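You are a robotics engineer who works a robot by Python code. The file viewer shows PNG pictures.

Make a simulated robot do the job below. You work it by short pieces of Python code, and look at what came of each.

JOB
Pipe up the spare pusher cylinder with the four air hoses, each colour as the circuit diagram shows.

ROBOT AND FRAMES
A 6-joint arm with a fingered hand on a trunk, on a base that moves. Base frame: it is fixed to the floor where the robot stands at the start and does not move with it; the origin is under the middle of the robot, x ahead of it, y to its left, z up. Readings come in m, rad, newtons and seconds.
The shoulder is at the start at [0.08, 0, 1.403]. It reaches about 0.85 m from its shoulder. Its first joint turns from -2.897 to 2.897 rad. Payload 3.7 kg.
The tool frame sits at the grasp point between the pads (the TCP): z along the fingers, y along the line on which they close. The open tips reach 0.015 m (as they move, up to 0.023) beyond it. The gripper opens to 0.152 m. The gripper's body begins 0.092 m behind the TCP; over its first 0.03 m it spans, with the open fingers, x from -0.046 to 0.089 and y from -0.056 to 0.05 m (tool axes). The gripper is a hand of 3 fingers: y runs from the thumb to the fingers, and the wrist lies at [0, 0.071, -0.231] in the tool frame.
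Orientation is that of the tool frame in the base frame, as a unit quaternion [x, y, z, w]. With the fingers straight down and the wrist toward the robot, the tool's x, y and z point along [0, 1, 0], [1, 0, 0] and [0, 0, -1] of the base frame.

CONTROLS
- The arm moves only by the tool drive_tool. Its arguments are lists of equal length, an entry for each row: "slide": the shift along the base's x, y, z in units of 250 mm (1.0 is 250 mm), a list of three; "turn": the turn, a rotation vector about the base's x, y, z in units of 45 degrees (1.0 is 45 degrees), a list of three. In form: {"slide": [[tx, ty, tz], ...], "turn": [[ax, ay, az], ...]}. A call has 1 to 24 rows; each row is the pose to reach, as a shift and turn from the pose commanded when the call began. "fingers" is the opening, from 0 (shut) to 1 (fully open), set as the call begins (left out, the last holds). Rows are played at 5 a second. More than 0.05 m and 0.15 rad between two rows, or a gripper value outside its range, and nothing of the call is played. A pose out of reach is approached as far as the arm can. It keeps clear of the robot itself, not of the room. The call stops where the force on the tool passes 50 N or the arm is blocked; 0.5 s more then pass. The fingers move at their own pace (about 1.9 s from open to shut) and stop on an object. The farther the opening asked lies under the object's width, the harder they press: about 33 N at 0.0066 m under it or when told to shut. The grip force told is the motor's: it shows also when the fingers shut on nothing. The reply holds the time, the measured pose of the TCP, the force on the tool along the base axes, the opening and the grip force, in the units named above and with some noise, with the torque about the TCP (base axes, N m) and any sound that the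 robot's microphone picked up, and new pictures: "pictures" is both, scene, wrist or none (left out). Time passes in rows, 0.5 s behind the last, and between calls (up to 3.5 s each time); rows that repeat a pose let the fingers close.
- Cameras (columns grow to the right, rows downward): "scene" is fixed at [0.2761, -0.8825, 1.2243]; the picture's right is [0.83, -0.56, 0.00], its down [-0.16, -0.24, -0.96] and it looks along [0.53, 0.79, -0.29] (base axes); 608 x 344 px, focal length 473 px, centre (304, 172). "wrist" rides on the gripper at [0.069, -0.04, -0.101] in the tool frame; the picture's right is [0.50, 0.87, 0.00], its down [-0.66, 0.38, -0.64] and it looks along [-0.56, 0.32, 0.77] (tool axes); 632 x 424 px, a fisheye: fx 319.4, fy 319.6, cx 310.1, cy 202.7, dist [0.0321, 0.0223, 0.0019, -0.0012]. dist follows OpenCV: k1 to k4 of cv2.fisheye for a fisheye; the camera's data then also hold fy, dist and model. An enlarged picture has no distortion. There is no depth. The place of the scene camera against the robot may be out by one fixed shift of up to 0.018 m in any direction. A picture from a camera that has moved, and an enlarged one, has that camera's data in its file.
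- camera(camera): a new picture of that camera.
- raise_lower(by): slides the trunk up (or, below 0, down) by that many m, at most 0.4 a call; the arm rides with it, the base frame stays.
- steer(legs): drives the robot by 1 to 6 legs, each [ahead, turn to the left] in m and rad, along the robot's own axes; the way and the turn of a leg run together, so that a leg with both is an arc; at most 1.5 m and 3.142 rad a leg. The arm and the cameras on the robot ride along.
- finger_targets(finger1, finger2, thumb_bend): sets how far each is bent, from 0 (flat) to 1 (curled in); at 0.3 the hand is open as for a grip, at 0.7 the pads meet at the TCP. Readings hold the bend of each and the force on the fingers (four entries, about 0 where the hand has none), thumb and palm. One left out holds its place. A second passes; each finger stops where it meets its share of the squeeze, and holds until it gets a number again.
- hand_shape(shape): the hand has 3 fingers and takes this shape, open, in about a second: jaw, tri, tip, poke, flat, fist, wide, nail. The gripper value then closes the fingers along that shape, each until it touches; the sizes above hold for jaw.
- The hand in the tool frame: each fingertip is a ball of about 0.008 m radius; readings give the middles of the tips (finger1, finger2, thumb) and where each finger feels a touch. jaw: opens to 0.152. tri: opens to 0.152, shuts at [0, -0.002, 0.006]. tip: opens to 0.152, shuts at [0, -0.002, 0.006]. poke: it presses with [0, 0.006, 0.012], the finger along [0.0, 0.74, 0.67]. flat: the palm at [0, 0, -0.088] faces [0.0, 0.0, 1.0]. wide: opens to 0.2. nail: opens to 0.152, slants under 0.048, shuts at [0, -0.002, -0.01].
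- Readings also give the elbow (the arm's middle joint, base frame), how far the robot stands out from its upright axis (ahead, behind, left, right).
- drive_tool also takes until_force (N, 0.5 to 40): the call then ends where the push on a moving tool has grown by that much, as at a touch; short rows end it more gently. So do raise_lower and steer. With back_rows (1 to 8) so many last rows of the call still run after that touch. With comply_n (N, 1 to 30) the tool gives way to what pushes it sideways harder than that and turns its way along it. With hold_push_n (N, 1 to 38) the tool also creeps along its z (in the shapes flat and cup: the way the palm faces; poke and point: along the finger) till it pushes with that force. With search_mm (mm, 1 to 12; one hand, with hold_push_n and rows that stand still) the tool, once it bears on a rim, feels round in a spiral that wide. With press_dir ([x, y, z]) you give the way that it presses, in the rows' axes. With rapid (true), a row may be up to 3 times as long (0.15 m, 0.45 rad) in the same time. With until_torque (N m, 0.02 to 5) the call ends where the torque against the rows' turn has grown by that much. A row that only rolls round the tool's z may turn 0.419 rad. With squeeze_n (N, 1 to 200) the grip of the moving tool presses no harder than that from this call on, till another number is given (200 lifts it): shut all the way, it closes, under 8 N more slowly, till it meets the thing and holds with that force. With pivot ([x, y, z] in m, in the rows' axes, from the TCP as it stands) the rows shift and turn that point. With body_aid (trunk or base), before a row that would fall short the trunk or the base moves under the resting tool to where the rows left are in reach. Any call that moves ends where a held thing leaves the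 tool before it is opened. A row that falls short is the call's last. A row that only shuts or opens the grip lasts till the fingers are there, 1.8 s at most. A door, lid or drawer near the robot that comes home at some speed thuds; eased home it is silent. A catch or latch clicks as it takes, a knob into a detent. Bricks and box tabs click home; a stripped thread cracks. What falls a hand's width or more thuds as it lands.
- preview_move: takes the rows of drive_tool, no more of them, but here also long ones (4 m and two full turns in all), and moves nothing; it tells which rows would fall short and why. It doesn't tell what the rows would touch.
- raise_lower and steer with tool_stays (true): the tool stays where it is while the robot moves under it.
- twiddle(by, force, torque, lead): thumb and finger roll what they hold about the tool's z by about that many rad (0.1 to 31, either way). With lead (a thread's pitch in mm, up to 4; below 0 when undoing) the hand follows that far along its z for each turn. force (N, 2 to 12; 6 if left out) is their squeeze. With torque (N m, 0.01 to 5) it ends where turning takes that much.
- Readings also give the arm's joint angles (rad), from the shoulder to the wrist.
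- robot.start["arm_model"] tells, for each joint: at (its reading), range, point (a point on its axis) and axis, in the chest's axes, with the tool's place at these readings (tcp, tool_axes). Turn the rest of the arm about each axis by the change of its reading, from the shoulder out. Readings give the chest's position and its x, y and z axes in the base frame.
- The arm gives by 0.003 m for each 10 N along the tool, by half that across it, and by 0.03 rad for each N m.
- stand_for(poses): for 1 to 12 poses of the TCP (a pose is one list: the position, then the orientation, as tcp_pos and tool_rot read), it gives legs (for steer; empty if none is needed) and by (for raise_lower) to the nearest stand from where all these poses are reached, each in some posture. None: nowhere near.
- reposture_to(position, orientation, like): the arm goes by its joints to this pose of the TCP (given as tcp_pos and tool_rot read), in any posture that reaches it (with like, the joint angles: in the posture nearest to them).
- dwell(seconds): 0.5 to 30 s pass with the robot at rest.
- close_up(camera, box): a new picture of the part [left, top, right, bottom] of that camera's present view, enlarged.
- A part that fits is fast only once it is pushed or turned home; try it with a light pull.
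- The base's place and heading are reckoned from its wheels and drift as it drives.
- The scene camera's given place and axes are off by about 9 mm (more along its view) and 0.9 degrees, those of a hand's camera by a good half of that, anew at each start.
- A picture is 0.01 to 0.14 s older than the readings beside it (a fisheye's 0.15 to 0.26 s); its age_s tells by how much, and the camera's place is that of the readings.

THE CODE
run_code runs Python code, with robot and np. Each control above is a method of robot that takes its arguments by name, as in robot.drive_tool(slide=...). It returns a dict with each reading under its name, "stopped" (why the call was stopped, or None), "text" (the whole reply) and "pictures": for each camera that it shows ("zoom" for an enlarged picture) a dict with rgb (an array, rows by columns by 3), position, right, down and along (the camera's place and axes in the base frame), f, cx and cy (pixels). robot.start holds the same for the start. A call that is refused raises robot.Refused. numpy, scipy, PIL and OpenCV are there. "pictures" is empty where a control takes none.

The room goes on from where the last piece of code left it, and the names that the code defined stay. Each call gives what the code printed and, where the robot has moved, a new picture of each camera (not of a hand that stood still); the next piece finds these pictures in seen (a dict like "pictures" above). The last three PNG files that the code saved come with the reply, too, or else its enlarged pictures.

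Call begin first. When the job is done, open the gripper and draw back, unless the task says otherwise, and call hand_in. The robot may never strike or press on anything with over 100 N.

Request:
begin()

```text
The code runs in /workdir/runs/start0.
time: 0.0
tcp_pos: [0.4916, 0.3446, 1.0523]
tool_rot: [0.707, 0.707, 0.0, 0.0]
ft_force: [-0.1, 0.3, -0.4]
ft_torque: [0.01, 0.01, 0.0]
opening: 0.1524
gripper_force: 0.1
shape: jaw
bend: [0.3, 0.3, 0.3]
finger forces: [0.0, 0.0, 0.1, 0.0, 0.1, 0.0]
fingertips: [[0.0737, 0.0415, 0.0057], [-0.0726, 0.042, 0.0059], [0.0003, -0.084, 0.0058]]
joint angles: [-0.621, 1.353, 0.0, 0.04, 0.415, -1.96, 0.667]
elbow: [0.358, 0.1989, 1.3653]
trunk travel left (down, up): [-0.764, 0.076]
robot x, y, heading: [0.0001, 0.0015, -0.003]
stands out: [0.624, 0.268, 0.44, 0.304]
chest position: [0.0006, 0.001, 1.4036]
chest axes: [[1.0, 0.0, 0.0], [0.0, 1.0, -0.0001], [0.0, 0.0001, 1.0]]
at 0 s; pictures: scene, wrist
```

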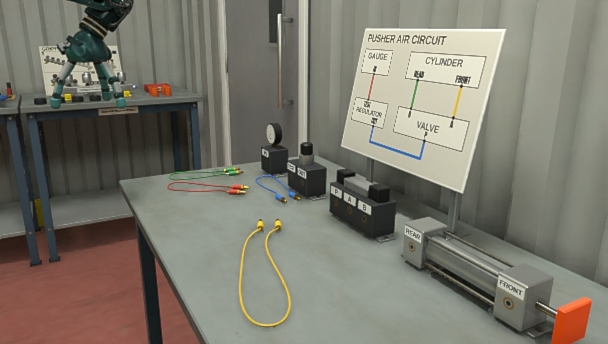

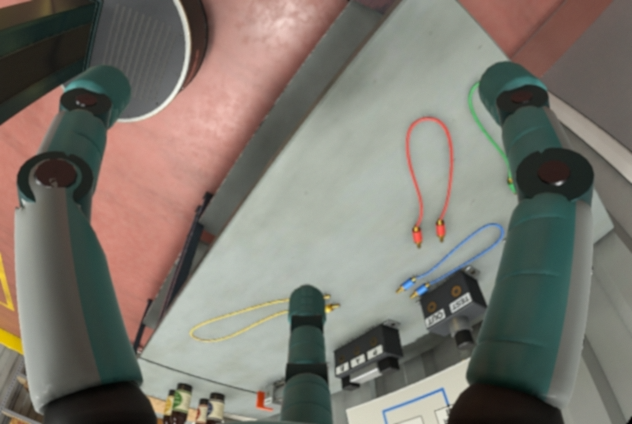

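```python
from PIL import Image
import json
print(robot.start.keys())
print(robot.start['arm_model'])
for k,v in robot.start['pictures'].items():
    print(k,{a:b for a,b in v.items() if a!='rgb'})
r=robot.close_up(camera='scene',box=[330,20,520,200]); Image.fromarray(r['pictures']['zoom']['rgb']).save('a.png')
r=robot.close_up(camera='scene',box=[240,110,410,250]); Image.fromarray(r['pictures']['zoom']['rgb']).save('b.png')
r=robot.close_up(camera='scene',box=[390,200,608,344]); Image.fromarray(r['pictures']['zoom']['rgb']).save('c.png')
print({a:b for a,b in r['pictures']['zoom'].items() if a!='rgb'}, r['pictures']['zoom']['rgb'].shape)
```

```text
dict_keys(['stopped', 'text', 'time', 'tcp_pos', 'tool_rot', 'ft_force', 'ft_torque', 'opening', 'gripper_force', 'shape', 'bend', 'finger forces', 'fingertips', 'joint angles', 'elbow', 'trunk travel left (down, up)', 'robot x, y, heading', 'stands out', 'chest position', 'chest axes', 'pictures', 'arm_model'])
{'at': [-0.62116, 1.3528, 0.0, 0.03997, 0.41626, -1.96, 0.66759], 'range': [[-2.86234, 2.86234], [-1.15192, 2.16421], [0.0, 0.0], [0.03491, 2.56563], [-2.86234, 2.86234], [-2.00713, 0.95993], [-3.00197, 3.00197]], 'point': [[0.0799, -0.0002, 0.0983], [0.0799, -0.0002, 0.0001], [0.1612, 0.058, -0.0221], [0.3571, 0.1981, -0.0395], [0.4191, 0.2425, -0.0888], [0.5615, 0.3444, -0.1203], [0.5165, 0.3444, -0.1739]], 'axis': [[0.0, 0.0001, -1.0], [0.5819, -0.8132, -0.0001], [0.0, 0.0, 0.0], [0.5819, -0.8132, -0.0001], [0.8004, 0.5727, -0.177], [0.474, -0.7854, -0.398], [-0.6432, -0.0002, -0.7657]], 'slides': [False, False, False, False, False, False, False], 'tcp': [0.4907, 0.3444, -0.3508], 'tool_axes': [[0.0, 1.0, -0.0002], [1.0, 0.0, -0.0005], [-0.0005, -0.0002, -1.0]]}
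scene {'position': array([ 0.2761, -0.8825,  1.2243]), 'right': array([ 0.8296, -0.5584,  0.    ]), 'down': array([-0.1628, -0.2418, -0.9566]), 'along': array([ 0.5342,  0.7936, -0.2915]), 'f': 472.6, 'cx': 304.0, 'cy': 172.0, 'age_s': 0.058}
wrist {'position': array([0.452 , 0.4137, 1.1541]), 'right': array([ 0.8661,  0.4999, -0.0014]), 'down': array([ 0.3833, -0.6623,  0.6438]), 'along': array([ 0.3209, -0.5581, -0.7652]), 'f': 319.4, 'cx': 310.1, 'cy': 202.7, 'fy': 319.6, 'dist': array([ 0.0321,  0.0223,  0.0019, -0.0012]), 'model': 'fisheye', 'age_s': 0.187}
{'position': array([ 0.2761, -0.8825,  1.2243]), 'right': array([ 0.8296, -0.5584,  0.    ]), 'down': array([-0.1628, -0.2418, -0.9566]), 'along': array([ 0.5342,  0.7936, -0.2915]), 'f': 1128.9, 'cx': -118.2, 'cy': -66.9, 'age_s': 0.058} (344, 608, 3)
at 0 s; pictures: a.png, b.png, c.png
```

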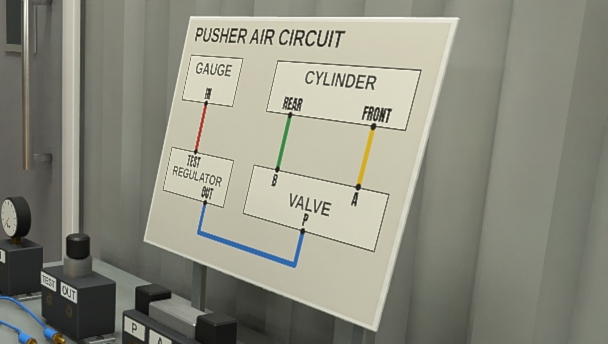

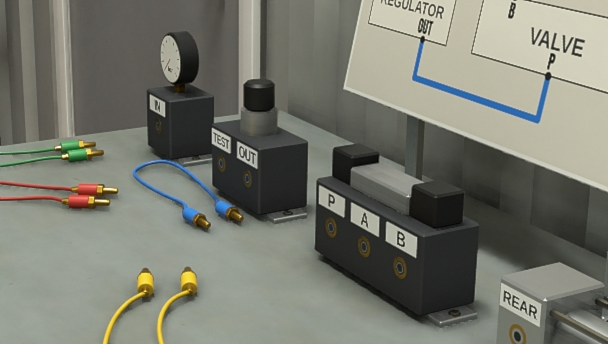

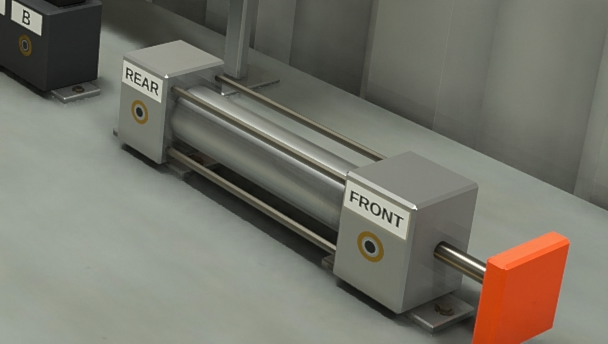

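```python
def zoom(cam,box,name):
    r=robot.close_up(camera=cam,box=box); p=r['pictures']['zoom']; Image.fromarray(p['rgb']).save(name); return p
za=zoom('scene',[350,60,480,170],'a.png')
zb=zoom('scene',[210,155,310,212],'b.png')
zc=zoom('wrist',[370,190,500,320],'c.png')
print({a:b for a,b in zc.items() if a!='rgb'}, zc['rgb'].shape)
```

```text
{'position': array([0.452 , 0.4137, 1.1541]), 'right': array([ 0.8661,  0.4999, -0.0014]), 'down': array([ 0.3833, -0.6623,  0.6438]), 'along': array([ 0.3209, -0.5581, -0.7652]), 'f': 1249.6, 'cx': -236.9, 'cy': 75.5, 'age_s': 0.187} (632, 632, 3)
at 0 s; pictures: a.png, b.png, c.png
```

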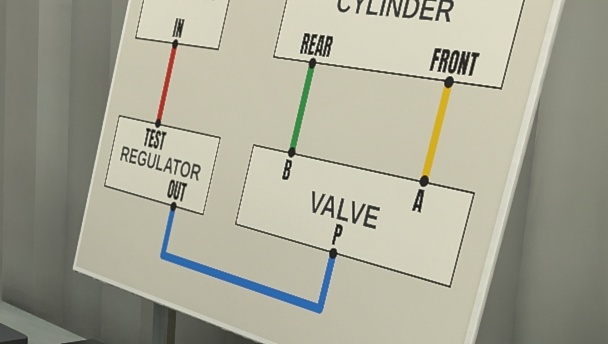

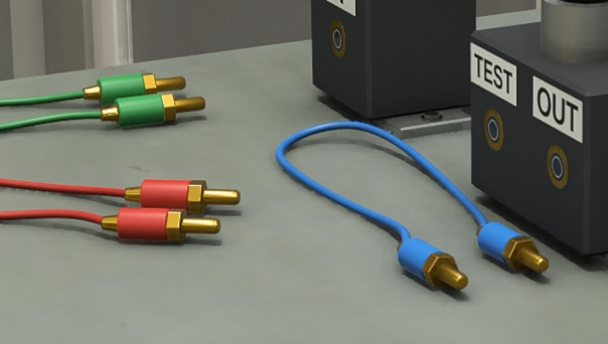

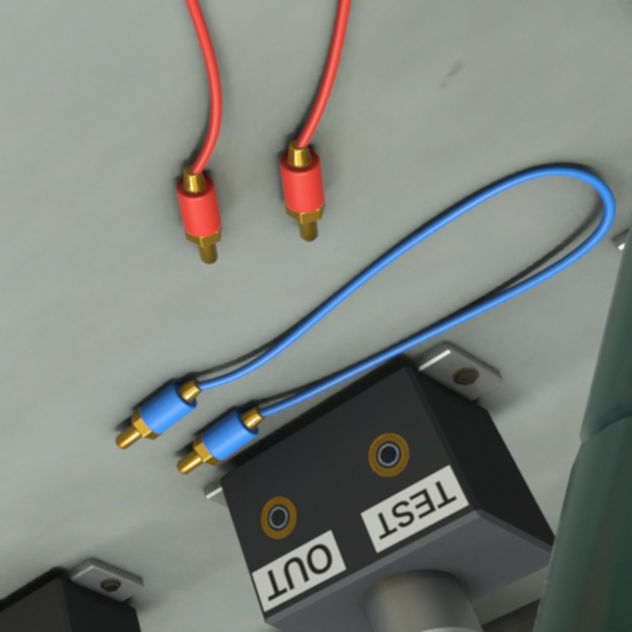

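```python
import cv2
from scipy.spatial.transform import Rotation as Rot
np.set_printoptions(precision=4,suppress=True,linewidth=150)
def ray(p,u,v):
    if p.get('model')=='fisheye':
        K=np.array([[p['f'],0,p['cx']],[0,p['fy'],p['cy']],[0,0,1.]])
        x=(u-p['cx'])/p['f']; y=(v-p['cy'])/p['fy']; td=np.hypot(x,y); k=p['dist']; th=td
        for i in range(20):
            th=td/(1+k[0]*th**2+k[1]*th**4+k[2]*th**6+k[3]*th**8)
        s=np.sin(th)/td if td>1e-9 else 1
        d=x*s*np.array(p['right'])+y*s*np.array(p['down'])+np.cos(th)*np.array(p['along'])
    else:
        d=(u-p['cx'])/p['f']*np.array(p['right'])+(v-p['cy'])/p['f']*np.array(p['down'])+np.array(p['along'])
    return np.array(p['position']),d/np.linalg.norm(d)
def proj(p,X):
    d=np.array(X)-p['position']; x,y,z=d@p['right'],d@p['down'],d@p['along']
    if p.get('model')=='fisheye':
        r=np.hypot(x,y); th=np.arctan2(r,z); k=p['dist']; td=th*(1+k[0]*th**2+k[1]*th**4+k[2]*th**6+k[3]*th**8)
        return np.array([p['cx']+p['f']*td*x/r,p['cy']+p['fy']*td*y/r])
    return np.array([p['cx']+p['f']*x/z,p['cy']+p['f']*y/z])
def tri(*rs):
    A=np.zeros((3,3));b=np.zeros(3)
    for o,d in rs:
        M=np.eye(3)-np.outer(d,d);A+=M;b+=M@o
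    X=np.linalg.solve(A,b)
    return X,[round(float(np.linalg.norm(np.cross(X-o,d))),4) for o,d in rs]
def onz(p,u,v,z):
    o,d=ray(p,u,v); return o+d*(z-o[2])/d[2]
for n,a,b in [('TEST',(493,129),(389,454)),('OUT',(558,166),(279,517)),('red1',(144,224),(199,208)),('red2',(165,194),(302,183)),('blue1',(420,260),(165,408)),('blue2',(498,240),(228,436))]:
    print(n,tri(ray(zb,*a),ray(zc,*b)))
```

```text
TEST (array([0.9229, 0.1386, 0.8445]), [0.0007, 0.0007])
OUT (array([0.9175, 0.0783, 0.845 ]), [0.001, 0.001])
red1 (array([0.7764, 0.1917, 0.8127]), [0.0003, 0.0003])
red2 (array([0.8012, 0.2219, 0.813 ]), [0.0, 0.0])
blue1 (array([0.8528, 0.0856, 0.8133]), [0.0009, 0.0009])
blue2 (array([0.8913, 0.085 , 0.8148]), [0.001, 0.001])
at 0 s; pictures: none, as the robot has not moved
```

```python
S0=robot.start['pictures']['scene']; W0=robot.start['pictures']['wrist']
def projN(p,X):
    d=X-p['position']; x,y,z=d@p['right'],d@p['down'],d@p['along']
    if p.get('model')=='fisheye':
        r=np.hypot(x,y)+1e-12; th=np.arctan2(r,z); k=p['dist']; td=th*(1+k[0]*th**2+k[1]*th**4+k[2]*th**6+k[3]*th**8)
        return p['cx']+p['f']*td*x/r,p['cy']+p['fy']*td*y/r
    z=np.where(z>1e-3,z,np.nan)
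    return p['cx']+p['f']*x/z,p['cy']+p['f']*y/z
def topmap(p,z,xr,yr,res=0.001,grid=0.1):
    xs=np.arange(xr[1],xr[0],-res); ys=np.arange(yr[1],yr[0],-res)
    X=np.stack([xs[:,None]+0*ys[None,:],0*xs[:,None]+ys[None,:],np.full((len(xs),len(ys)),z)],-1)
    u,v=projN(p,X)
    im=cv2.remap(p['rgb'],np.nan_to_num(u,nan=-1).astype('f4'),np.nan_to_num(v,nan=-1).astype('f4'),cv2.INTER_CUBIC)
    im=np.ascontiguousarray(im)
    if grid:
        for g in np.arange(np.ceil(xr[0]/grid)*grid,xr[1],grid):
            r=int(round((xr[1]-g)/res)); cv2.line(im,(0,r),(im.shape[1],r),(255,255,255),1); cv2.putText(im,'%.2f'%g,(2,r-2),0,0.4,(255,255,0),1)
        for g in np.arange(np.ceil(yr[0]/grid)*grid,yr[1],grid):
            c=int(round((yr[1]-g)/res)); cv2.line(im,(c,0),(c,im.shape[0]),(255,255,255),1); cv2.putText(im,'%.2f'%g,(c+2,12),0,0.4,(255,255,0),1)
    return im
Image.fromarray(topmap(S0,0.805,(0.4,1.15),(-0.7,0.6),0.0012)).save('a.png')
Image.fromarray(topmap(W0,0.805,(0.4,1.15),(-0.7,0.6),0.0012)).save('b.png')
for n,uv in dict(IN=(266,161),P=(332,202),A=(349,209),B=(364,217),REAR=(412,248),FRONT=(508,303)).items():
    print(n,onz(S0,*uv,0.845))
```

```text
IN [0.94   0.3067 0.845 ]
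P [ 0.8932 -0.08    0.845 ]
A [ 0.8977 -0.1356  0.845 ]
B [ 0.8948 -0.1888  0.845 ]
REAR [ 0.8703 -0.3484  0.845 ]
FRONT [ 0.8534 -0.5517  0.845 ]
at 0 s; pictures: a.png, b.png
```

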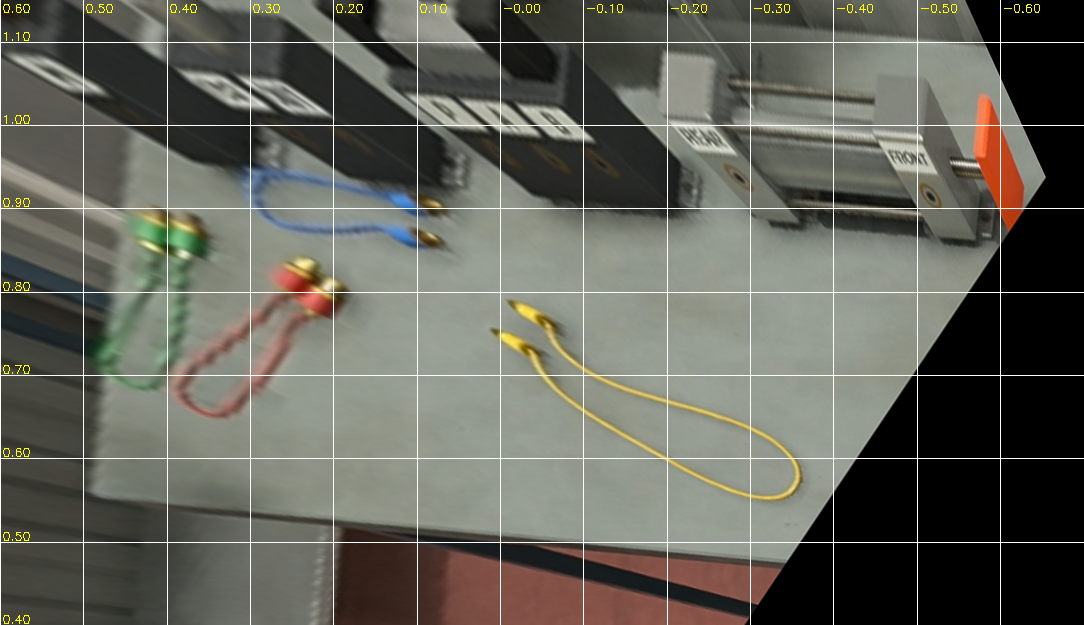

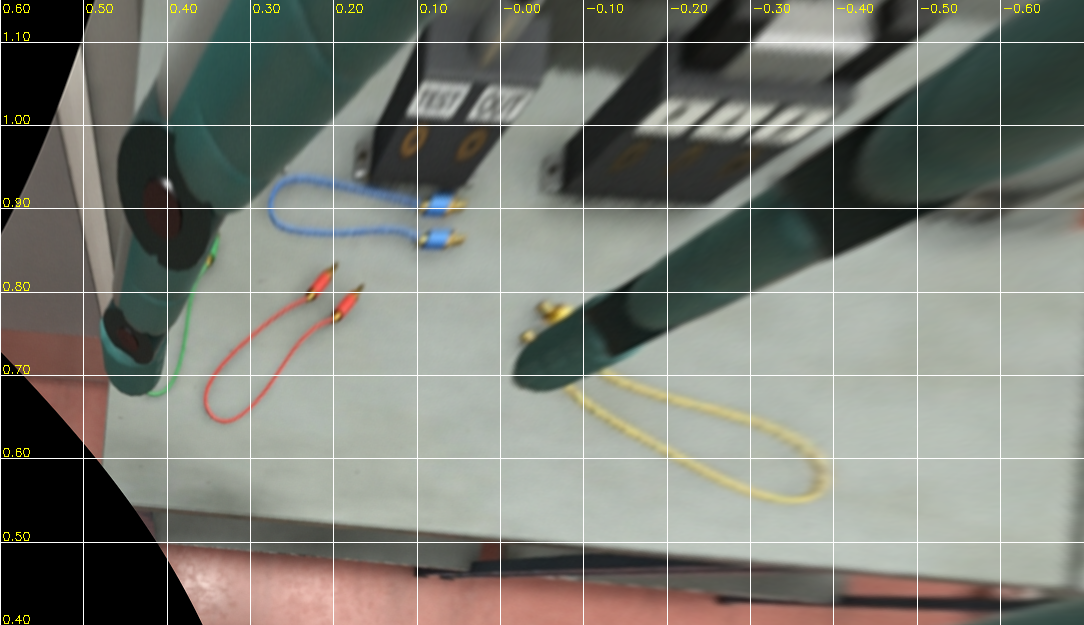

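```python
def hold(n=3,**k):
    return robot.drive_tool(slide=[[0,0,0]]*n,turn=[[0,0,0]]*n,**k)
for sh in ['jaw','tip','nail']:
    r=robot.hand_shape(shape=sh)
    print(sh,r['opening'],r['fingertips'])
    for f in [0.4,0.25,0.17,0.1,0.05,0.0]:
        r=hold(3,fingers=f,pictures='both' if f==0.1 else 'none')
        print(' ',f,r['opening'],r['bend'],r['fingertips'],r['gripper_force'])
        if f==0.1:
            Image.fromarray(r['pictures']['wrist']['rgb']).save(sh+'.png')
print(r['text'])
```

```text
jaw 0.1524 [[0.0737, 0.0415, 0.0057], [-0.0726, 0.042, 0.0059], [0.0003, -0.084, 0.0058]]
  0.4 0.0607 [0.54, 0.54, 0.54] [[0.0326, 0.0188, 0.0056], [-0.0331, 0.0188, 0.0062], [0.0, -0.0394, 0.0059]] 0.0
  0.25 0.0375 [0.6, 0.6, 0.6] [[0.0227, 0.014, 0.0065], [-0.0236, 0.0138, 0.0059], [0.0, -0.0267, 0.0057]] 0.1
  0.17 0.0254 [0.64, 0.64, 0.63] [[0.0179, 0.0102, 0.0055], [-0.0181, 0.0104, 0.0067], [-0.0001, -0.021, 0.0059]] 0.2
  0.1 0.0147 [0.67, 0.67, 0.66] [[0.013, 0.0074, 0.0058], [-0.0136, 0.008, 0.0056], [0.0001, -0.0147, 0.0057]] 0.1
  0.05 0.0082 [0.71, 0.71, 0.68] [[0.0081, 0.0034, 0.0039], [-0.0067, 0.0044, 0.0046], [-0.0007, -0.0092, 0.0052]] 0.1
  0.0 0.0002 [0.71, 0.71, 0.7] [[0.0052, 0.0037, 0.0058], [-0.0041, 0.0026, 0.0064], [-0.0008, -0.0058, 0.0059]] 33.1
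tip 0.1409 [[0.0667, 0.0397, 0.0084], [-0.0674, 0.0395, 0.0076], [0.0003, -0.0796, 0.0079]]
  0.4 0.0597 [0.54, 0.54, 0.54] [[0.0328, 0.0179, 0.0058], [-0.0332, 0.0188, 0.0064], [0.0003, -0.0391, 0.0054]] 0.2
  0.25 0.0362 [0.6, 0.6, 0.6] [[0.023, 0.0121, 0.0057], [-0.0223, 0.013, 0.0061], [0.0002, -0.0268, 0.0064]] 0.1
  0.17 0.0257 [0.64, 0.64, 0.63] [[0.0168, 0.0101, 0.0063], [-0.0171, 0.01, 0.0064], [-0.0004, -0.0214, 0.0051]] 0.0
  0.1 0.0157 [0.66, 0.66, 0.66] [[0.0132, 0.0078, 0.0063], [-0.0137, 0.0083, 0.0059], [0.0001, -0.0156, 0.0064]] 0.1
  0.05 0.0066 [0.68, 0.68, 0.68] [[0.0104, 0.0063, 0.0059], [-0.0101, 0.0064, 0.0059], [0.0007, -0.0127, 0.0075]] 0.0
  0.0 0.0 [0.71, 0.71, 0.7] [[0.0043, 0.003, 0.0057], [-0.0047, 0.0032, 0.0054], [-0.0005, -0.0059, 0.0062]] 33.1
nail 0.1427 [[0.0676, 0.0398, 0.0082], [-0.0675, 0.0389, 0.0094], [0.0007, -0.0797, 0.0078]]
  0.4 0.0596 [0.56, 0.56, 0.46] [[0.0341, 0.019, -0.0007], [-0.0327, 0.0188, -0.001], [0.0006, -0.0389, -0.0003]] 0.0
  0.25 0.0384 [0.65, 0.65, 0.52] [[0.0233, 0.0145, -0.01], [-0.0244, 0.0144, -0.0096], [0.0004, -0.0264, -0.0102]] 0.1
  0.17 0.0256 [0.69, 0.69, 0.55] [[0.0182, 0.0103, -0.01], [-0.0182, 0.0109, -0.0105], [-0.0004, -0.0203, -0.0102]] 0.1
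  0.1 0.0156 [0.72, 0.72, 0.58] [[0.0141, 0.0074, -0.0101], [-0.0142, 0.0081, -0.0106], [0.0001, -0.0154, -0.0096]] 0.1
  0.05 0.0061 [0.75, 0.75, 0.93] [[0.0069, 0.0038, -0.0117], [-0.0073, 0.004, -0.0124], [0.0, -0.0103, -0.0109]] 0.0
  0.0 0.0001 [0.76, 0.76, 0.9] [[0.0057, 0.0034, -0.0111], [-0.0054, 0.0024, -0.0094], [0.0005, -0.0062, -0.0101]] 33.4
time: 29.0
tcp_pos: [0.4916, 0.3446, 1.0523]
tool_rot: [0.707, 0.707, 0.0, 0.0]
ft_force: [0.2, 1.0, -0.7]
mean force: [0.09, -0.16, -0.26]
ft_torque: [-0.02, -0.01, -0.01]
opening: 0.0001
gripper_force: 33.4
shape: nail
bend: [0.76, 0.76, 0.9]
finger forces: [0.1, 0.0, 0.0, 0.0, 0.0, 0.0]
fingertips: [[0.0057, 0.0034, -0.0111], [-0.0054, 0.0024, -0.0094], [0.0005, -0.0062, -0.0101]]
joint angles: [-0.621, 1.353, 0.0, 0.04, 0.415, -1.96, 0.667]
elbow: [0.358, 0.1989, 1.3653]
joints allow a turn about the tool's z of: [0.0, 0.0]
trunk travel left (down, up): [-0.764, 0.076]
robot x, y, heading: [0.0001, 0.0015, -0.003]
stands out: [0.624, 0.268, 0.44, 0.304]
chest position: [0.0006, 0.001, 1.4036]
chest axes: [[1.0, 0.0, -0.0001], [0.0, 1.0, -0.0001], [0.0001, 0.0001, 1.0]]
at 29 s; pictures: scene, wrist, jaw.png, tip.png, nail.png
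```

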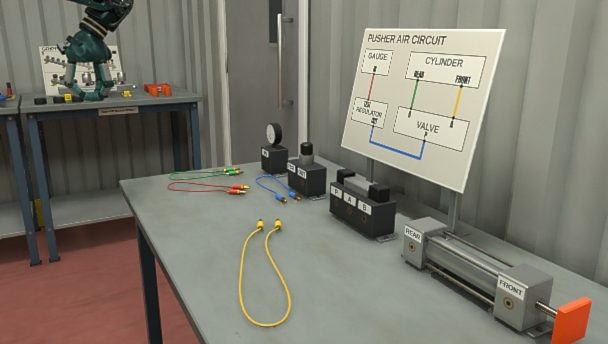

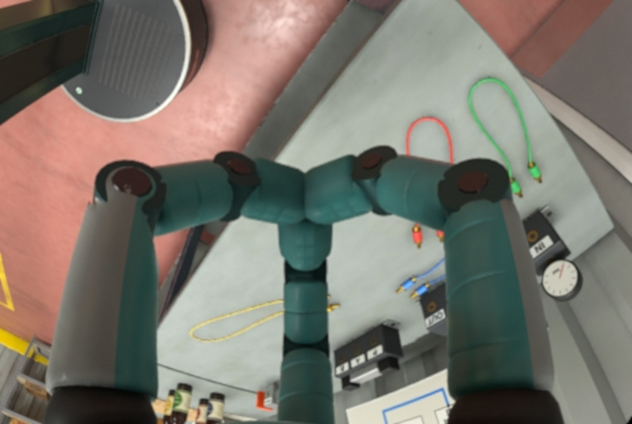

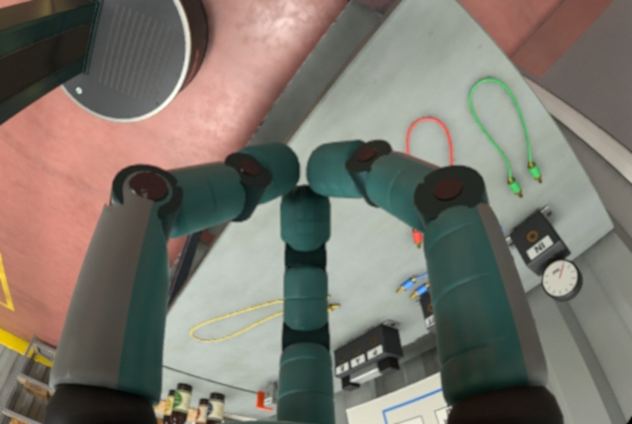

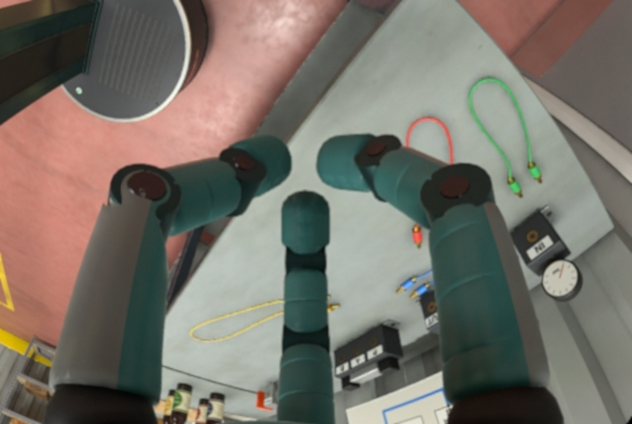

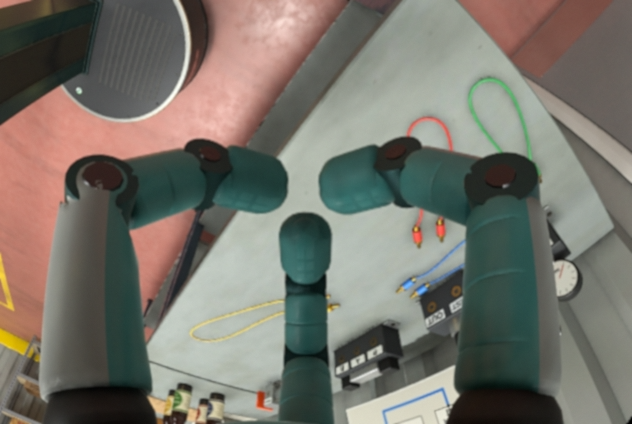

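```python
r=robot.hand_shape(shape='tip')
r=hold(4,fingers=0.3)
ims=[]
for b in [0.0,0.15,0.3,0.5,0.7,0.8,0.9,1.0]:
    r=robot.finger_targets(finger1=b); r=robot.dwell(seconds=0.5)
    print(b,r['bend'],r['fingertips'],r['shape'])
    if b in (0.0,0.7,0.9,1.0):
        ims.append(robot.camera(camera='wrist')['pictures']['wrist']['rgb'])
Image.fromarray(np.vstack([np.hstack(ims[:2]),np.hstack(ims[2:])])).save('a.png')
print(r['text'])
```

```text
0.0 [0.01, 0.58, 0.58] [[0.0989, 0.0572, -0.0121], [-0.027, 0.0153, 0.0061], [-0.0005, -0.031, 0.0067]] fingers
0.15 [0.15, 0.58, 0.58] [[0.0888, 0.0513, -0.0045], [-0.027, 0.0153, 0.0061], [-0.0005, -0.031, 0.0067]] fingers
0.3 [0.3, 0.58, 0.58] [[0.0729, 0.0421, 0.0057], [-0.027, 0.0153, 0.0061], [-0.0005, -0.031, 0.0067]] fingers
0.5 [0.5, 0.58, 0.58] [[0.0402, 0.0234, 0.0076], [-0.027, 0.0153, 0.0061], [-0.0005, -0.031, 0.0067]] fingers
0.7 [0.7, 0.58, 0.58] [[0.0065, 0.0041, 0.0061], [-0.027, 0.0153, 0.0061], [-0.0005, -0.031, 0.0067]] fingers
0.8 [0.8, 0.58, 0.58] [[-0.0065, -0.0037, -0.0082], [-0.027, 0.0153, 0.0061], [-0.0005, -0.031, 0.0067]] fingers
0.9 [0.9, 0.58, 0.36] [[-0.0165, -0.0088, -0.0279], [-0.027, 0.0153, 0.0061], [-0.0005, -0.031, 0.0067]] fingers
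1.0 [1.0, 0.58, 0.36] [[-0.0196, -0.0116, -0.0471], [-0.027, 0.0153, 0.0061], [-0.0005, -0.031, 0.0067]] fingers
time: 45.2
tcp_pos: [0.4916, 0.3446, 1.0523]
tool_rot: [0.707, 0.707, 0.0, 0.0]
ft_force: [0.5, -0.4, 1.1]
mean force: [0.3, 0.34, 0.06]
ft_torque: [0.01, 0.04, 0.03]
opening: 0.0448
gripper_force: 0.2
shape: fingers
bend: [1.0, 0.58, 0.36]
finger forces: [0.0, 0.0, 0.1, 0.0, 0.0, 0.0]
fingertips: [[-0.0196, -0.0116, -0.0471], [-0.027, 0.0153, 0.0061], [-0.0005, -0.031, 0.0067]]
joint angles: [-0.621, 1.353, 0.0, 0.04, 0.415, -1.96, 0.667]
elbow: [0.358, 0.1989, 1.3653]
trunk travel left (down, up): [-0.764, 0.076]
robot x, y, heading: [0.0001, 0.0015, -0.003]
stands out: [0.624, 0.268, 0.44, 0.304]
chest position: [0.0006, 0.001, 1.4036]
chest axes: [[1.0, 0.0, -0.0001], [0.0, 1.0, -0.0001], [0.0001, 0.0001, 1.0]]
at 45 s; pictures: scene, wrist, a.png
```

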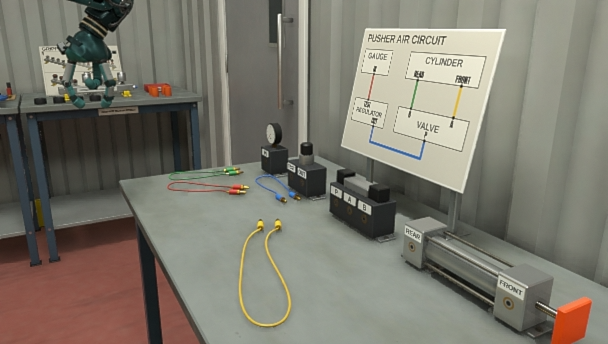

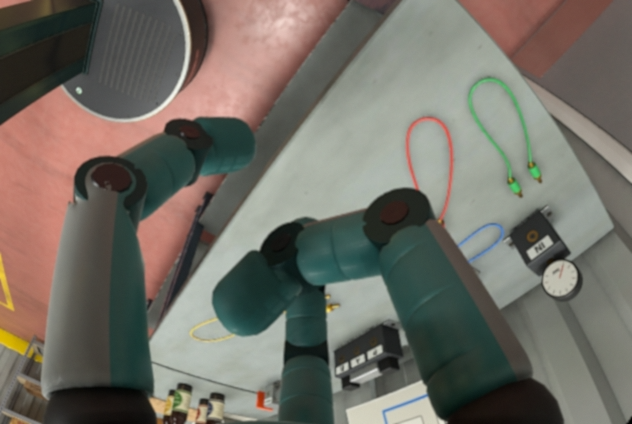

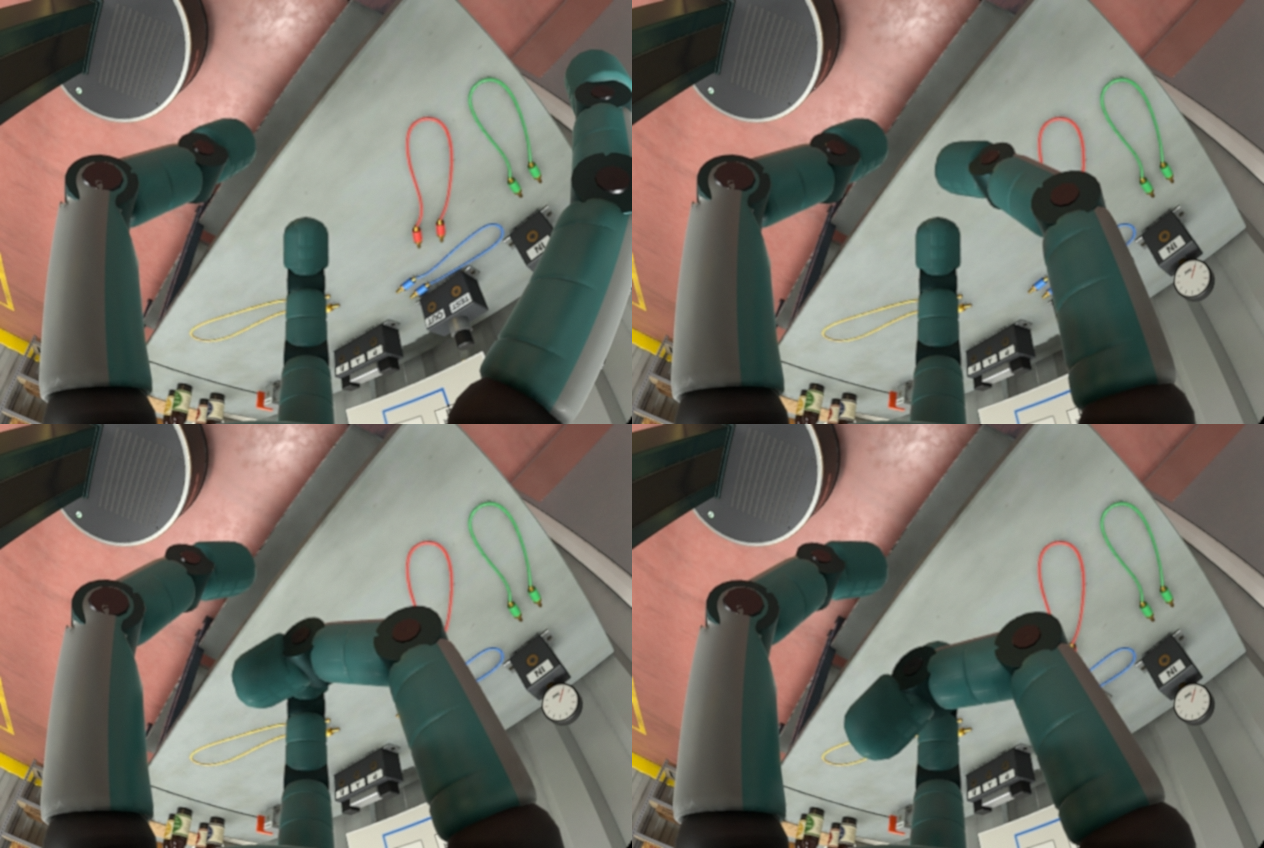

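```python
def RT(r): return Rot.from_quat(r['tool_rot']).as_matrix()
W=seen['wrist']; R0=RT(r); P0=np.array(r['tcp_pos'])
Wt=dict(W); Wt['position']=R0.T@(W['position']-P0)
for k in ['right','down','along']: Wt[k]=R0.T@W[k]
print({k:v for k,v in Wt.items() if k!='rgb'})
def hub(u,v,ang,off=0.009):
    e=np.array([np.cos(ang),np.sin(ang),0]); n=np.array([-np.sin(ang),np.cos(ang),0])
    o,d=ray(Wt,u,v)
    if o@n<0:n=-n
    X=o+d*(off-o@n)/(d@n); return np.array([X@e,X[2]])
a1=np.radians(30);at=np.radians(-90)
print('f1 .7',hub(430,196,a1),hub(360,155,a1),hub(500,400,a1))
print('f1 1.0',hub(396,213,a1),hub(283,243,a1))
print('f1 0',hub(611,178,a1),hub(597,95,a1))
print('f1 .66',hub(455,187,a1),hub(378,150,a1))
print('th .58',hub(101,178,at),hub(203,151,at))
print('th .66',hub(147,186,at),hub(244,163,at))
print('th nail .58',hub(88,175,at),hub(208,155,at))
AM=robot.start['arm_model']
JI=[0,1,3,4,5,6]
q0=np.array(AM['at']); RNG=np.array(AM['range']); PT=np.array(AM['point']); AX=np.array(AM['axis'])
T0=np.eye(4); T0[:3,:3]=np.array(AM['tool_axes']).T; T0[:3,3]=AM['tcp']
def fk(q,pts=False):
    T=np.eye(4); P=[]
    for i in range(7):
        P.append(T[:3,:3]@PT[i]+T[:3,3])
        if i==2: continue
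        a=AX[i]/np.linalg.norm(AX[i]); R=Rot.from_rotvec(a*(q[i]-q0[i])).as_matrix()
        M=np.eye(4); M[:3,:3]=R; M[:3,3]=PT[i]-R@PT[i]; T=T@M
    return (T@T0,np.array(P)) if pts else T@T0
print(fk(np.zeros(7),True))
```

```text
{'position': array([ 0.0691, -0.0396, -0.1018]), 'right': array([0.4999, 0.8661, 0.0014]), 'down': array([-0.6623,  0.3833, -0.6438]), 'along': array([-0.5581,  0.3209,  0.7652]), 'f': 319.4, 'cx': 310.1, 'cy': 202.7, 'fy': 319.6, 'dist': array([ 0.0321,  0.0223,  0.0019, -0.0012]), 'model': 'fisheye', 'age_s': 0.168}
f1 .7 [ 0.0421 -0.0386] [ 0.0258 -0.0054] [ 0.0414 -0.0911]
f1 1.0 [ 0.0319 -0.0396] [-0.0045 -0.0335]
f1 0 [ 0.0837 -0.0574] [ 0.1034 -0.0283]
f1 .66 [ 0.0491 -0.0392] [ 0.0324 -0.0074]
th .58 [ 0.0646 -0.0454] [ 0.0441 -0.0173]
th .66 [ 0.0532 -0.0414] [ 0.0303 -0.0141]
th nail .58 [ 0.0679 -0.0463] [ 0.0421 -0.0182]
(array([[-0.    ,  0.766 ,  0.6429,  0.174 ],
       [ 1.    , -0.0001,  0.0001, -0.0001],
       [ 0.0001,  0.6429, -0.766 , -0.8249],
       [ 0.    ,  0.    ,  0.    ,  1.    ]]), array([[ 0.0799, -0.0002,  0.0983],
       [ 0.0799, -0.0002,  0.0001],
       [ 0.0798, -0.0002, -0.1023],
       [ 0.1149, -0.0002, -0.3412],
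       [ 0.0799, -0.0002, -0.425 ],
       [ 0.0799, -0.0002, -0.6029],
       [ 0.0799, -0.0002, -0.6729]]))
at 45 s; pictures: none, as the robot has not moved
```

```python
from scipy.optimize import least_squares
EF=np.array([np.cos(np.pi/6),-0.5,0]); ER=np.array([0.5,np.cos(np.pi/6),0]); EZ=np.array([0,0,1.])
PIN=0.00925*EF+0.006*EZ   # pinch point in the tool frame
def Rg(psi,th=30,roll=0):
    psi=np.radians(psi);th=np.radians(th)
    a=np.array([np.cos(psi),np.sin(psi),0]);u=np.array([0,0,1.])
    z=np.sin(th)*a-np.cos(th)*u; f=np.cos(th)*a+np.sin(th)*u; r=np.cross(z,f)
    R=np.array([f,r,z]).T@np.array([EF,ER,EZ])
    return Rot.from_rotvec(a*np.radians(roll)).as_matrix()@R
def ik(p,R,base,seeds=None):
    # base=(x,y,heading,chest z)
    Rb=Rot.from_euler('z',base[2]).as_matrix(); pc=Rb.T@(p-np.array([base[0],base[1],base[3]])); Rc=Rb.T@R
    def f(x):
        q=np.zeros(7);q[JI]=x;T=fk(q)
        return np.r_[T[:3,3]-pc,0.2*Rot.from_matrix(T[:3,:3]@Rc.T).as_rotvec()]
    out=[]
    for s in (seeds or [[0,0.8,0.8,0,-1,0],[0,0.8,0.8,0,-1,2],[0,0.8,0.8,0,-1,-2],[0,0.8,0.8,1.5,-1,2],[0,0.8,0.8,-1.5,-1,-2]]):
        o=least_squares(f,s,bounds=(RNG[JI,0],RNG[JI,1]),max_nfev=40)
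        if o.cost<1e-8 and not any(np.abs(o.x-x).max()<0.05 for x in out): out.append(o.x)
    return out
tg=dict(red=([0.776,0.192,0.813],-38),blue=([0.853,0.086,0.813],-93),green=([0.86,0.37,0.813],-5),yel=([0.74,-0.02,0.813],55),IN=([0.91,0.29,0.845],-5),TEST=([0.9,0.139,0.845],-5),P=([0.875,-0.08,0.845],-5),B=([0.87,-0.19,0.845],-5),REAR=([0.85,-0.35,0.845],-5),FRONT=([0.83,-0.55,0.845],-5))
import time
for base in [(0.17,0.1,0,1.22),(0.14,-0.3,0,1.22)]:
    print(base)
    for n,(p,psi) in tg.items():
        R=Rg(psi); print(' ',n,[np.round(x,2) for x in ik(np.array(p)-R@PIN,R,base)])
```

```text
(0.17, 0.1, 0, 1.22)
  red [array([-0.37,  0.32,  1.72, -0.33, -1.05,  2.96])]
  blue []
  green [array([-0.46,  0.66,  1.13,  0.19, -0.76,  2.4 ])]
  yel []
  IN [array([-0.28,  0.74,  1.09,  0.38, -0.86,  2.19])]
  TEST [array([ 0.02,  0.64,  1.3 ,  0.62, -1.08,  1.94])]
  P [array([ 0.46,  0.73,  1.11,  0.9 , -1.3 ,  1.55])]
  B [array([ 0.63,  1.01,  0.53,  1.03, -1.28,  1.19])]
  REAR []
  FRONT []
(0.14, -0.3, 0, 1.22)
  red []
  blue []
  green []
  yel [array([-0.24,  0.64,  1.17,  1.03, -1.57,  1.33])]
  IN []
  TEST []
  P [array([-0.34,  0.76,  1.06,  0.33, -0.82,  2.25])]
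  B [array([-0.13,  0.65,  1.27,  0.5 , -1.  ,  2.07])]
  REAR [array([ 0.2 ,  0.61,  1.36,  0.74, -1.21,  1.81])]
  FRONT [array([ 0.59,  0.82,  0.93,  0.97, -1.35,  1.4 ])]
at 45 s; pictures: none, as the robot has not moved
```

```python
st={}
def upd(r):
    st['r']=r; st['p']=np.array(r['tcp_pos']); st['R']=RT(r); return r
def brief(r=None):
    r=r or st['r']
    print('t',r['time'],'p',r['tcp_pos'],'F',r.get('mean force',r['ft_force']),'q',r['joint angles'],'bend',r['bend'],'ff',r['finger forces'],'stop',r['stopped'], {k:v for k,v in r.items() if 'sound' in k or 'heard' in k})
def rows_to(p,R,step=0.03,astep=0.1,minn=1):
    d=np.array(p)-st['p']; w=Rot.from_matrix(R@st['R'].T).as_rotvec()
    n=int(max(minn,np.ceil(np.linalg.norm(d)/step),np.ceil(np.linalg.norm(w)/astep)))
    return d,w,n
def goto(p=None,R=None,step=0.03,astep=0.1,settle=1,check=True,**k):
    p=st['p'] if p is None else np.array(p,float); R=st['R'] if R is None else R
    d,w,n=rows_to(p,R,step,astep)
    if check:
        m=min(n,8)
        pv=robot.preview_move(slide=[list(d*(i+1)/m/0.25) for i in range(m)],turn=[list(w*(i+1)/m/(np.pi/4)) for i in range(m)])
        st['pv']=pv
        if 'short' in pv['text'] and not pv_ok(pv): raise Exception(pv['text'])
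    done=0
    while done<n:
        m=min(22,n-done)
        fr=[(i+1)/n for i in range(m)]
        if done+m>=n: fr+= [fr[-1]]*settle
        r=upd(robot.drive_tool(slide=[[float(x) for x in d*f/0.25] for f in fr],turn=[[float(x) for x in w*f/(np.pi/4)] for f in fr],**k))
        done+=m
        if r['stopped']: print('STOPPED',r['stopped']); break
    return r
def quat(R): return [float(x) for x in Rot.from_matrix(R).as_quat()]
upd(robot.hand_shape(shape='tip'))
pv=robot.preview_move(slide=[[0,0,0.2]],turn=[[0,0,0]]); print(pv)
pv=robot.preview_move(slide=[[-0.1,-0.4,0.2],[2,0,0]],turn=[[0,0,0],[0,0,0]]); print(pv)
R=Rg(-5,60); print(ik(np.array([0.55,0.1,1.1]),R,(0,0,0,1.403)))
```

```text
{'stopped': None, 'text': 'would fall short: row 1 (row 1: joint 3, 5 at its end (1 is at the shoulder); short by 0.031 m and 0.0 rad; the last pose is in reach with the trunk moved by 0.05 m; with body_aid the robot looks for a place from which the rows are in reach)\nfingertips at the last pose, as now bent (base frame): [[0.533, 0.417, 1.095], [0.532, 0.274, 1.095], [0.408, 0.345, 1.097]]', 'would fall short': 'row 1 (row 1: joint 3, 5 at its end (1 is at the shoulder); short by 0.031 m and 0.0 rad; the last pose is in reach with the trunk moved by 0.05 m; with body_aid the robot looks for a place from which the rows are in reach)', 'fingertips at the last pose, as now bent (base frame)': [[0.533, 0.417, 1.095], [0.532, 0.274, 1.095], [0.408, 0.345, 1.097]], 'pictures': {}}
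{'stopped': None, 'text': 'would fall short: row 1, 2 (row 1: joint 3 at its end (1 is at the shoulder); short by 0.113 m and 0.0 rad; no clear posture reaches the last pose from here; with body_aid the robot looks for a place from which the rows are in reach)\nfingertips at the last pose, as now bent (base frame): [[1.033, 0.417, 1.046], [1.032, 0.274, 1.045], [0.907, 0.345, 1.047]]', 'would fall short': 'row 1, 2 (row 1: joint 3 at its end (1 is at the shoulder); short by 0.113 m and 0.0 rad; no clear posture reaches the last pose from here; with body_aid the robot looks for a place from which the rows are in reach)', 'fingertips at the last pose, as now bent (base frame)': [[1.033, 0.417, 1.046], [1.032, 0.274, 1.045], [0.907, 0.345, 1.047]], 'pictures': {}}
[array([-0.2302, -0.0386,  2.231 ,  0.4003, -0.7718,  1.963 ])]
at 46 s; pictures: scene, wrist
```

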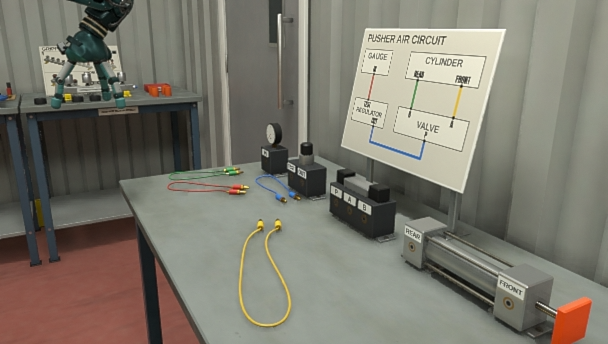

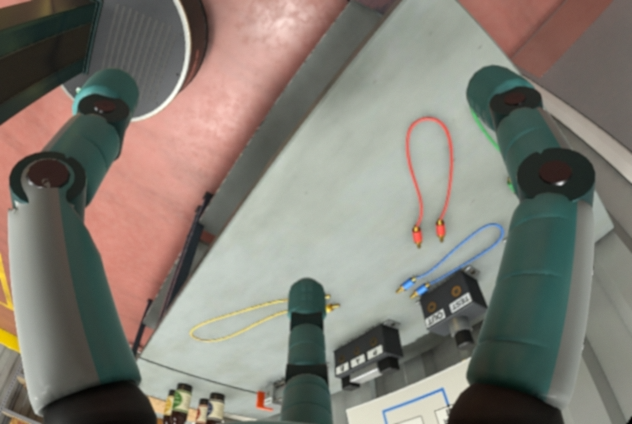

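```python
def pv_ok(pv):
    w=pv.get('would fall short'); return (w is None) or str(w).lower().startswith('no')
R=Rg(-5,30); p=np.array([0.5,0.2,1.08])
sol=ik(p,R,(0,0,0,1.403)); print(sol)
q=np.zeros(7); q[JI]=sol[0]
r=upd(robot.reposture_to(position=list(p),orientation=quat(R),like=list(q))); print(r['text'])
print(robot.preview_move(slide=[[0,0,0.1]],turn=[[0,0,0]]))
```

```text
[array([-0.5136,  0.2467,  2.2139,  0.0865, -1.4193,  2.554 ])]
time: 50.5
tcp_pos: [0.5014, 0.2009, 1.0803]
tool_rot: [0.921, -0.29, 0.253, -0.056]
ft_force: [0.5, -0.1, 0.4]
ft_torque: [-0.03, 0.02, 0.01]
opening: 0.1516
gripper_force: 0.0
shape: tip
bend: [0.3, 0.3, 0.3]
finger forces: [0.1, 0.0, 0.1, 0.1, 0.1, 0.0]
fingertips: [[0.0735, 0.0424, 0.0058], [-0.0732, 0.0416, 0.0062], [-0.0006, -0.0848, 0.0057]]
joint angles: [-0.511, 0.246, 0.0, 2.215, 0.091, -1.421, 2.552]
elbow: [0.184, 0.0566, 1.0799]
trunk travel left (down, up): [-0.764, 0.076]
robot x, y, heading: [0.0001, 0.0015, -0.003]
stands out: [0.56, 0.268, 0.304, 0.304]
chest position: [0.0006, 0.0011, 1.4036]
chest axes: [[1.0, 0.0, -0.0001], [0.0, 1.0, -0.0002], [0.0001, 0.0002, 1.0]]
{'stopped': None, 'text': 'every row is in reach\nfingertips at the last pose, as now bent (base frame): [[0.533, 0.124, 1.121], [0.43, 0.206, 1.058], [0.546, 0.27, 1.121]]', 'every row is in reach': '', 'fingertips at the last pose, as now bent (base frame)': [[0.533, 0.124, 1.121], [0.43, 0.206, 1.058], [0.546, 0.27, 1.121]], 'pictures': {}}
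at 50 s; pictures: scene, wrist
```

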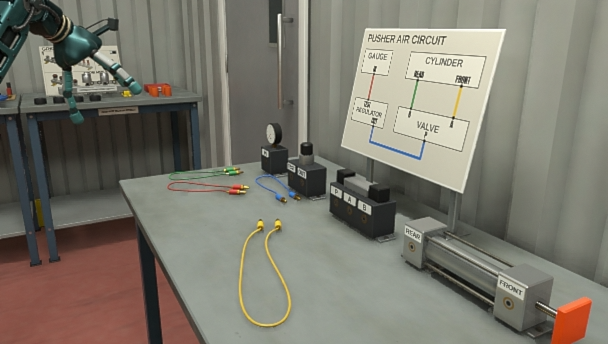

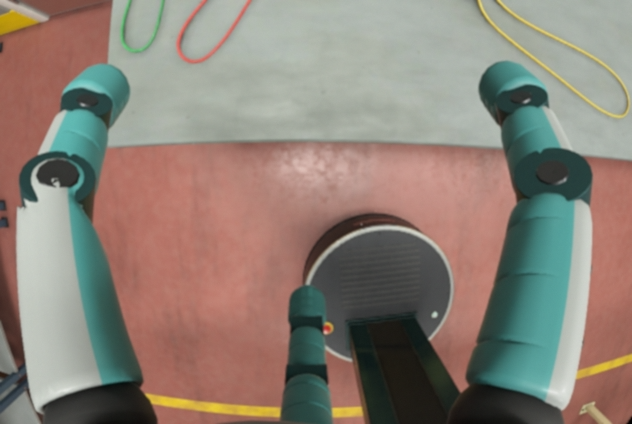

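```python
def wrap(a): return (a+np.pi)%(2*np.pi)-np.pi
def base():
    r=st['r']; b=r['robot x, y, heading']; return (b[0],b[1],b[2],r['chest position'][2])
a=np.arctan2(0.12,0.16)
r=upd(robot.steer(legs=[[0,float(a)],[0.2,0],[0,float(-a-0.085)]])); print(r['text'])
r=upd(robot.raise_lower(by=-0.15,tool_stays=True)); print(r['text'])
```

```text
time: 56.0
tcp_pos: [0.6732, 0.2841, 1.0809]
tool_rot: [0.91, -0.323, 0.255, -0.047]
ft_force: [-1.0, 0.8, -0.2]
ft_torque: [0.0, -0.02, 0.01]
opening: 0.1516
gripper_force: 0.1
shape: tip
bend: [0.3, 0.3, 0.3]
finger forces: [0.0, 0.1, 0.0, 0.0, 0.1, 0.0]
fingertips: [[0.0735, 0.0424, 0.0058], [-0.0732, 0.0416, 0.0062], [-0.0006, -0.0848, 0.0057]]
joint angles: [-0.511, 0.246, 0.0, 2.213, 0.091, -1.419, 2.55]
elbow: [0.3449, 0.1625, 1.0816]
trunk travel left (down, up): [-0.764, 0.076]
robot x, y, heading: [0.1594, 0.1219, -0.068]
stands out: [0.56, 0.268, 0.304, 0.304]
chest position: [0.1572, 0.121, 1.4026]
chest axes: [[0.9971, -0.0755, 0.0], [0.0755, 0.9971, -0.0003], [0.0001, 0.0003, 1.0]]
time: 58.6
tcp_pos: [0.6713, 0.2833, 1.0805]
tool_rot: [0.91, -0.323, 0.255, -0.047]
ft_force: [-0.2, -0.5, 0.6]
ft_torque: [-0.05, 0.0, 0.0]
opening: 0.1516
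gripper_force: 0.2
shape: tip
bend: [0.3, 0.3, 0.3]
finger forces: [0.0, 0.0, 0.0, 0.1, 0.0, 0.0]
fingertips: [[0.0735, 0.0424, 0.0058], [-0.0732, 0.0416, 0.0062], [-0.0006, -0.0848, 0.0057]]
joint angles: [-0.511, 0.663, 0.0, 2.337, 0.098, -1.958, 2.601]
elbow: [0.4536, 0.2161, 1.0102]
trunk travel left (down, up): [-0.614, 0.226]
robot x, y, heading: [0.1594, 0.1219, -0.068]
stands out: [0.561, 0.268, 0.304, 0.304]
chest position: [0.159, 0.1218, 1.2563]
chest axes: [[0.9972, -0.075, -0.0001], [0.075, 0.9972, -0.0001], [0.0001, 0.0001, 1.0]]
at 59 s; pictures: scene, wrist
```

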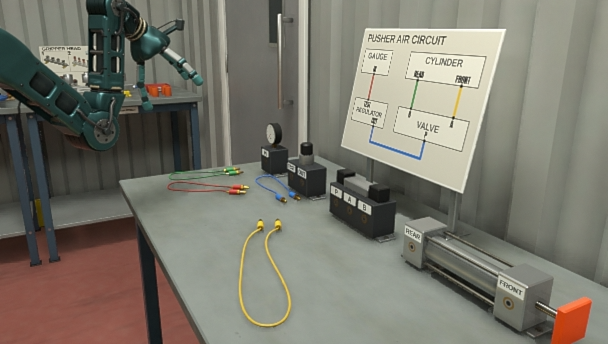

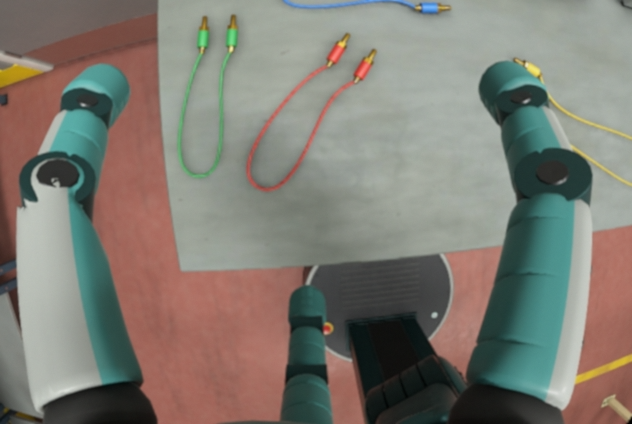

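```python
views=[]
def snap(name=None,cam='wrist'):
    p=robot.camera(camera=cam)['pictures'][cam]; p=dict(p); p['tp']=st['p'].copy(); p['tR']=st['R'].copy()
    if name: Image.fromarray(p['rgb']).save(name)
    return p
poses=[([0.76,0.22,1.02],-5,65),([0.80,0.26,0.95],-28,65),([0.80,0.12,0.94],15,70),([0.80,0.05,0.95],-5,70),([0.86,0.15,1.02],-5,40)]
for p,psi,th in poses: print([np.round(x,2) for x in ik(np.array(p),Rg(psi,th),base())])
for p,psi,th in poses[:3]:
    goto(p,Rg(psi,th)); upd(robot.dwell(seconds=0.5)); brief(); views.append(snap('v%d.png'%len(views)))
```

```text
[array([-0.28,  0.16,  2.2 ,  0.39, -0.86,  1.96])]
[array([-0.6 ,  0.3 ,  1.69, -0.8 , -0.61,  2.95])]
[array([ 0.24,  0.24,  1.66,  1.47, -1.17,  0.96])]
[array([ 0.25,  0.16,  1.81,  1.27, -0.87,  1.12]), array([ 0.25,  0.16,  1.81, -1.88,  0.87, -2.02])]
[array([-0.04,  0.66,  1.73,  0.56, -1.32,  2.09])]
t 60.9 p [0.7619, 0.2191, 1.0206] F [0.21, 0.04, -0.02] q [-0.283, 0.173, 0.0, 2.185, 0.396, -0.864, 1.965] bend [0.3, 0.3, 0.3] ff [0.0, 0.0, 0.0, 0.0, 0.0, 0.0] stop None {}
t 63.0 p [0.7996, 0.2617, 0.949] F [0.44, 0.13, 0.2] q [-0.609, 0.302, 0.0, 1.684, -0.822, -0.614, 2.967] bend [0.3, 0.3, 0.3] ff [0.1, 0.0, 0.0, 0.1, 0.1, 0.1] stop None {}
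t 65.6 p [0.7982, 0.1209, 0.9393] F [-0.37, 0.07, 0.1] q [0.236, 0.241, 0.0, 1.663, 1.471, -1.173, 0.965] bend [0.3, 0.3, 0.3] ff [0.1, 0.0, 0.0, 0.0, 0.0, 0.1] stop None {}
at 66 s; pictures: scene, wrist, v0.png, v1.png, v2.png
```

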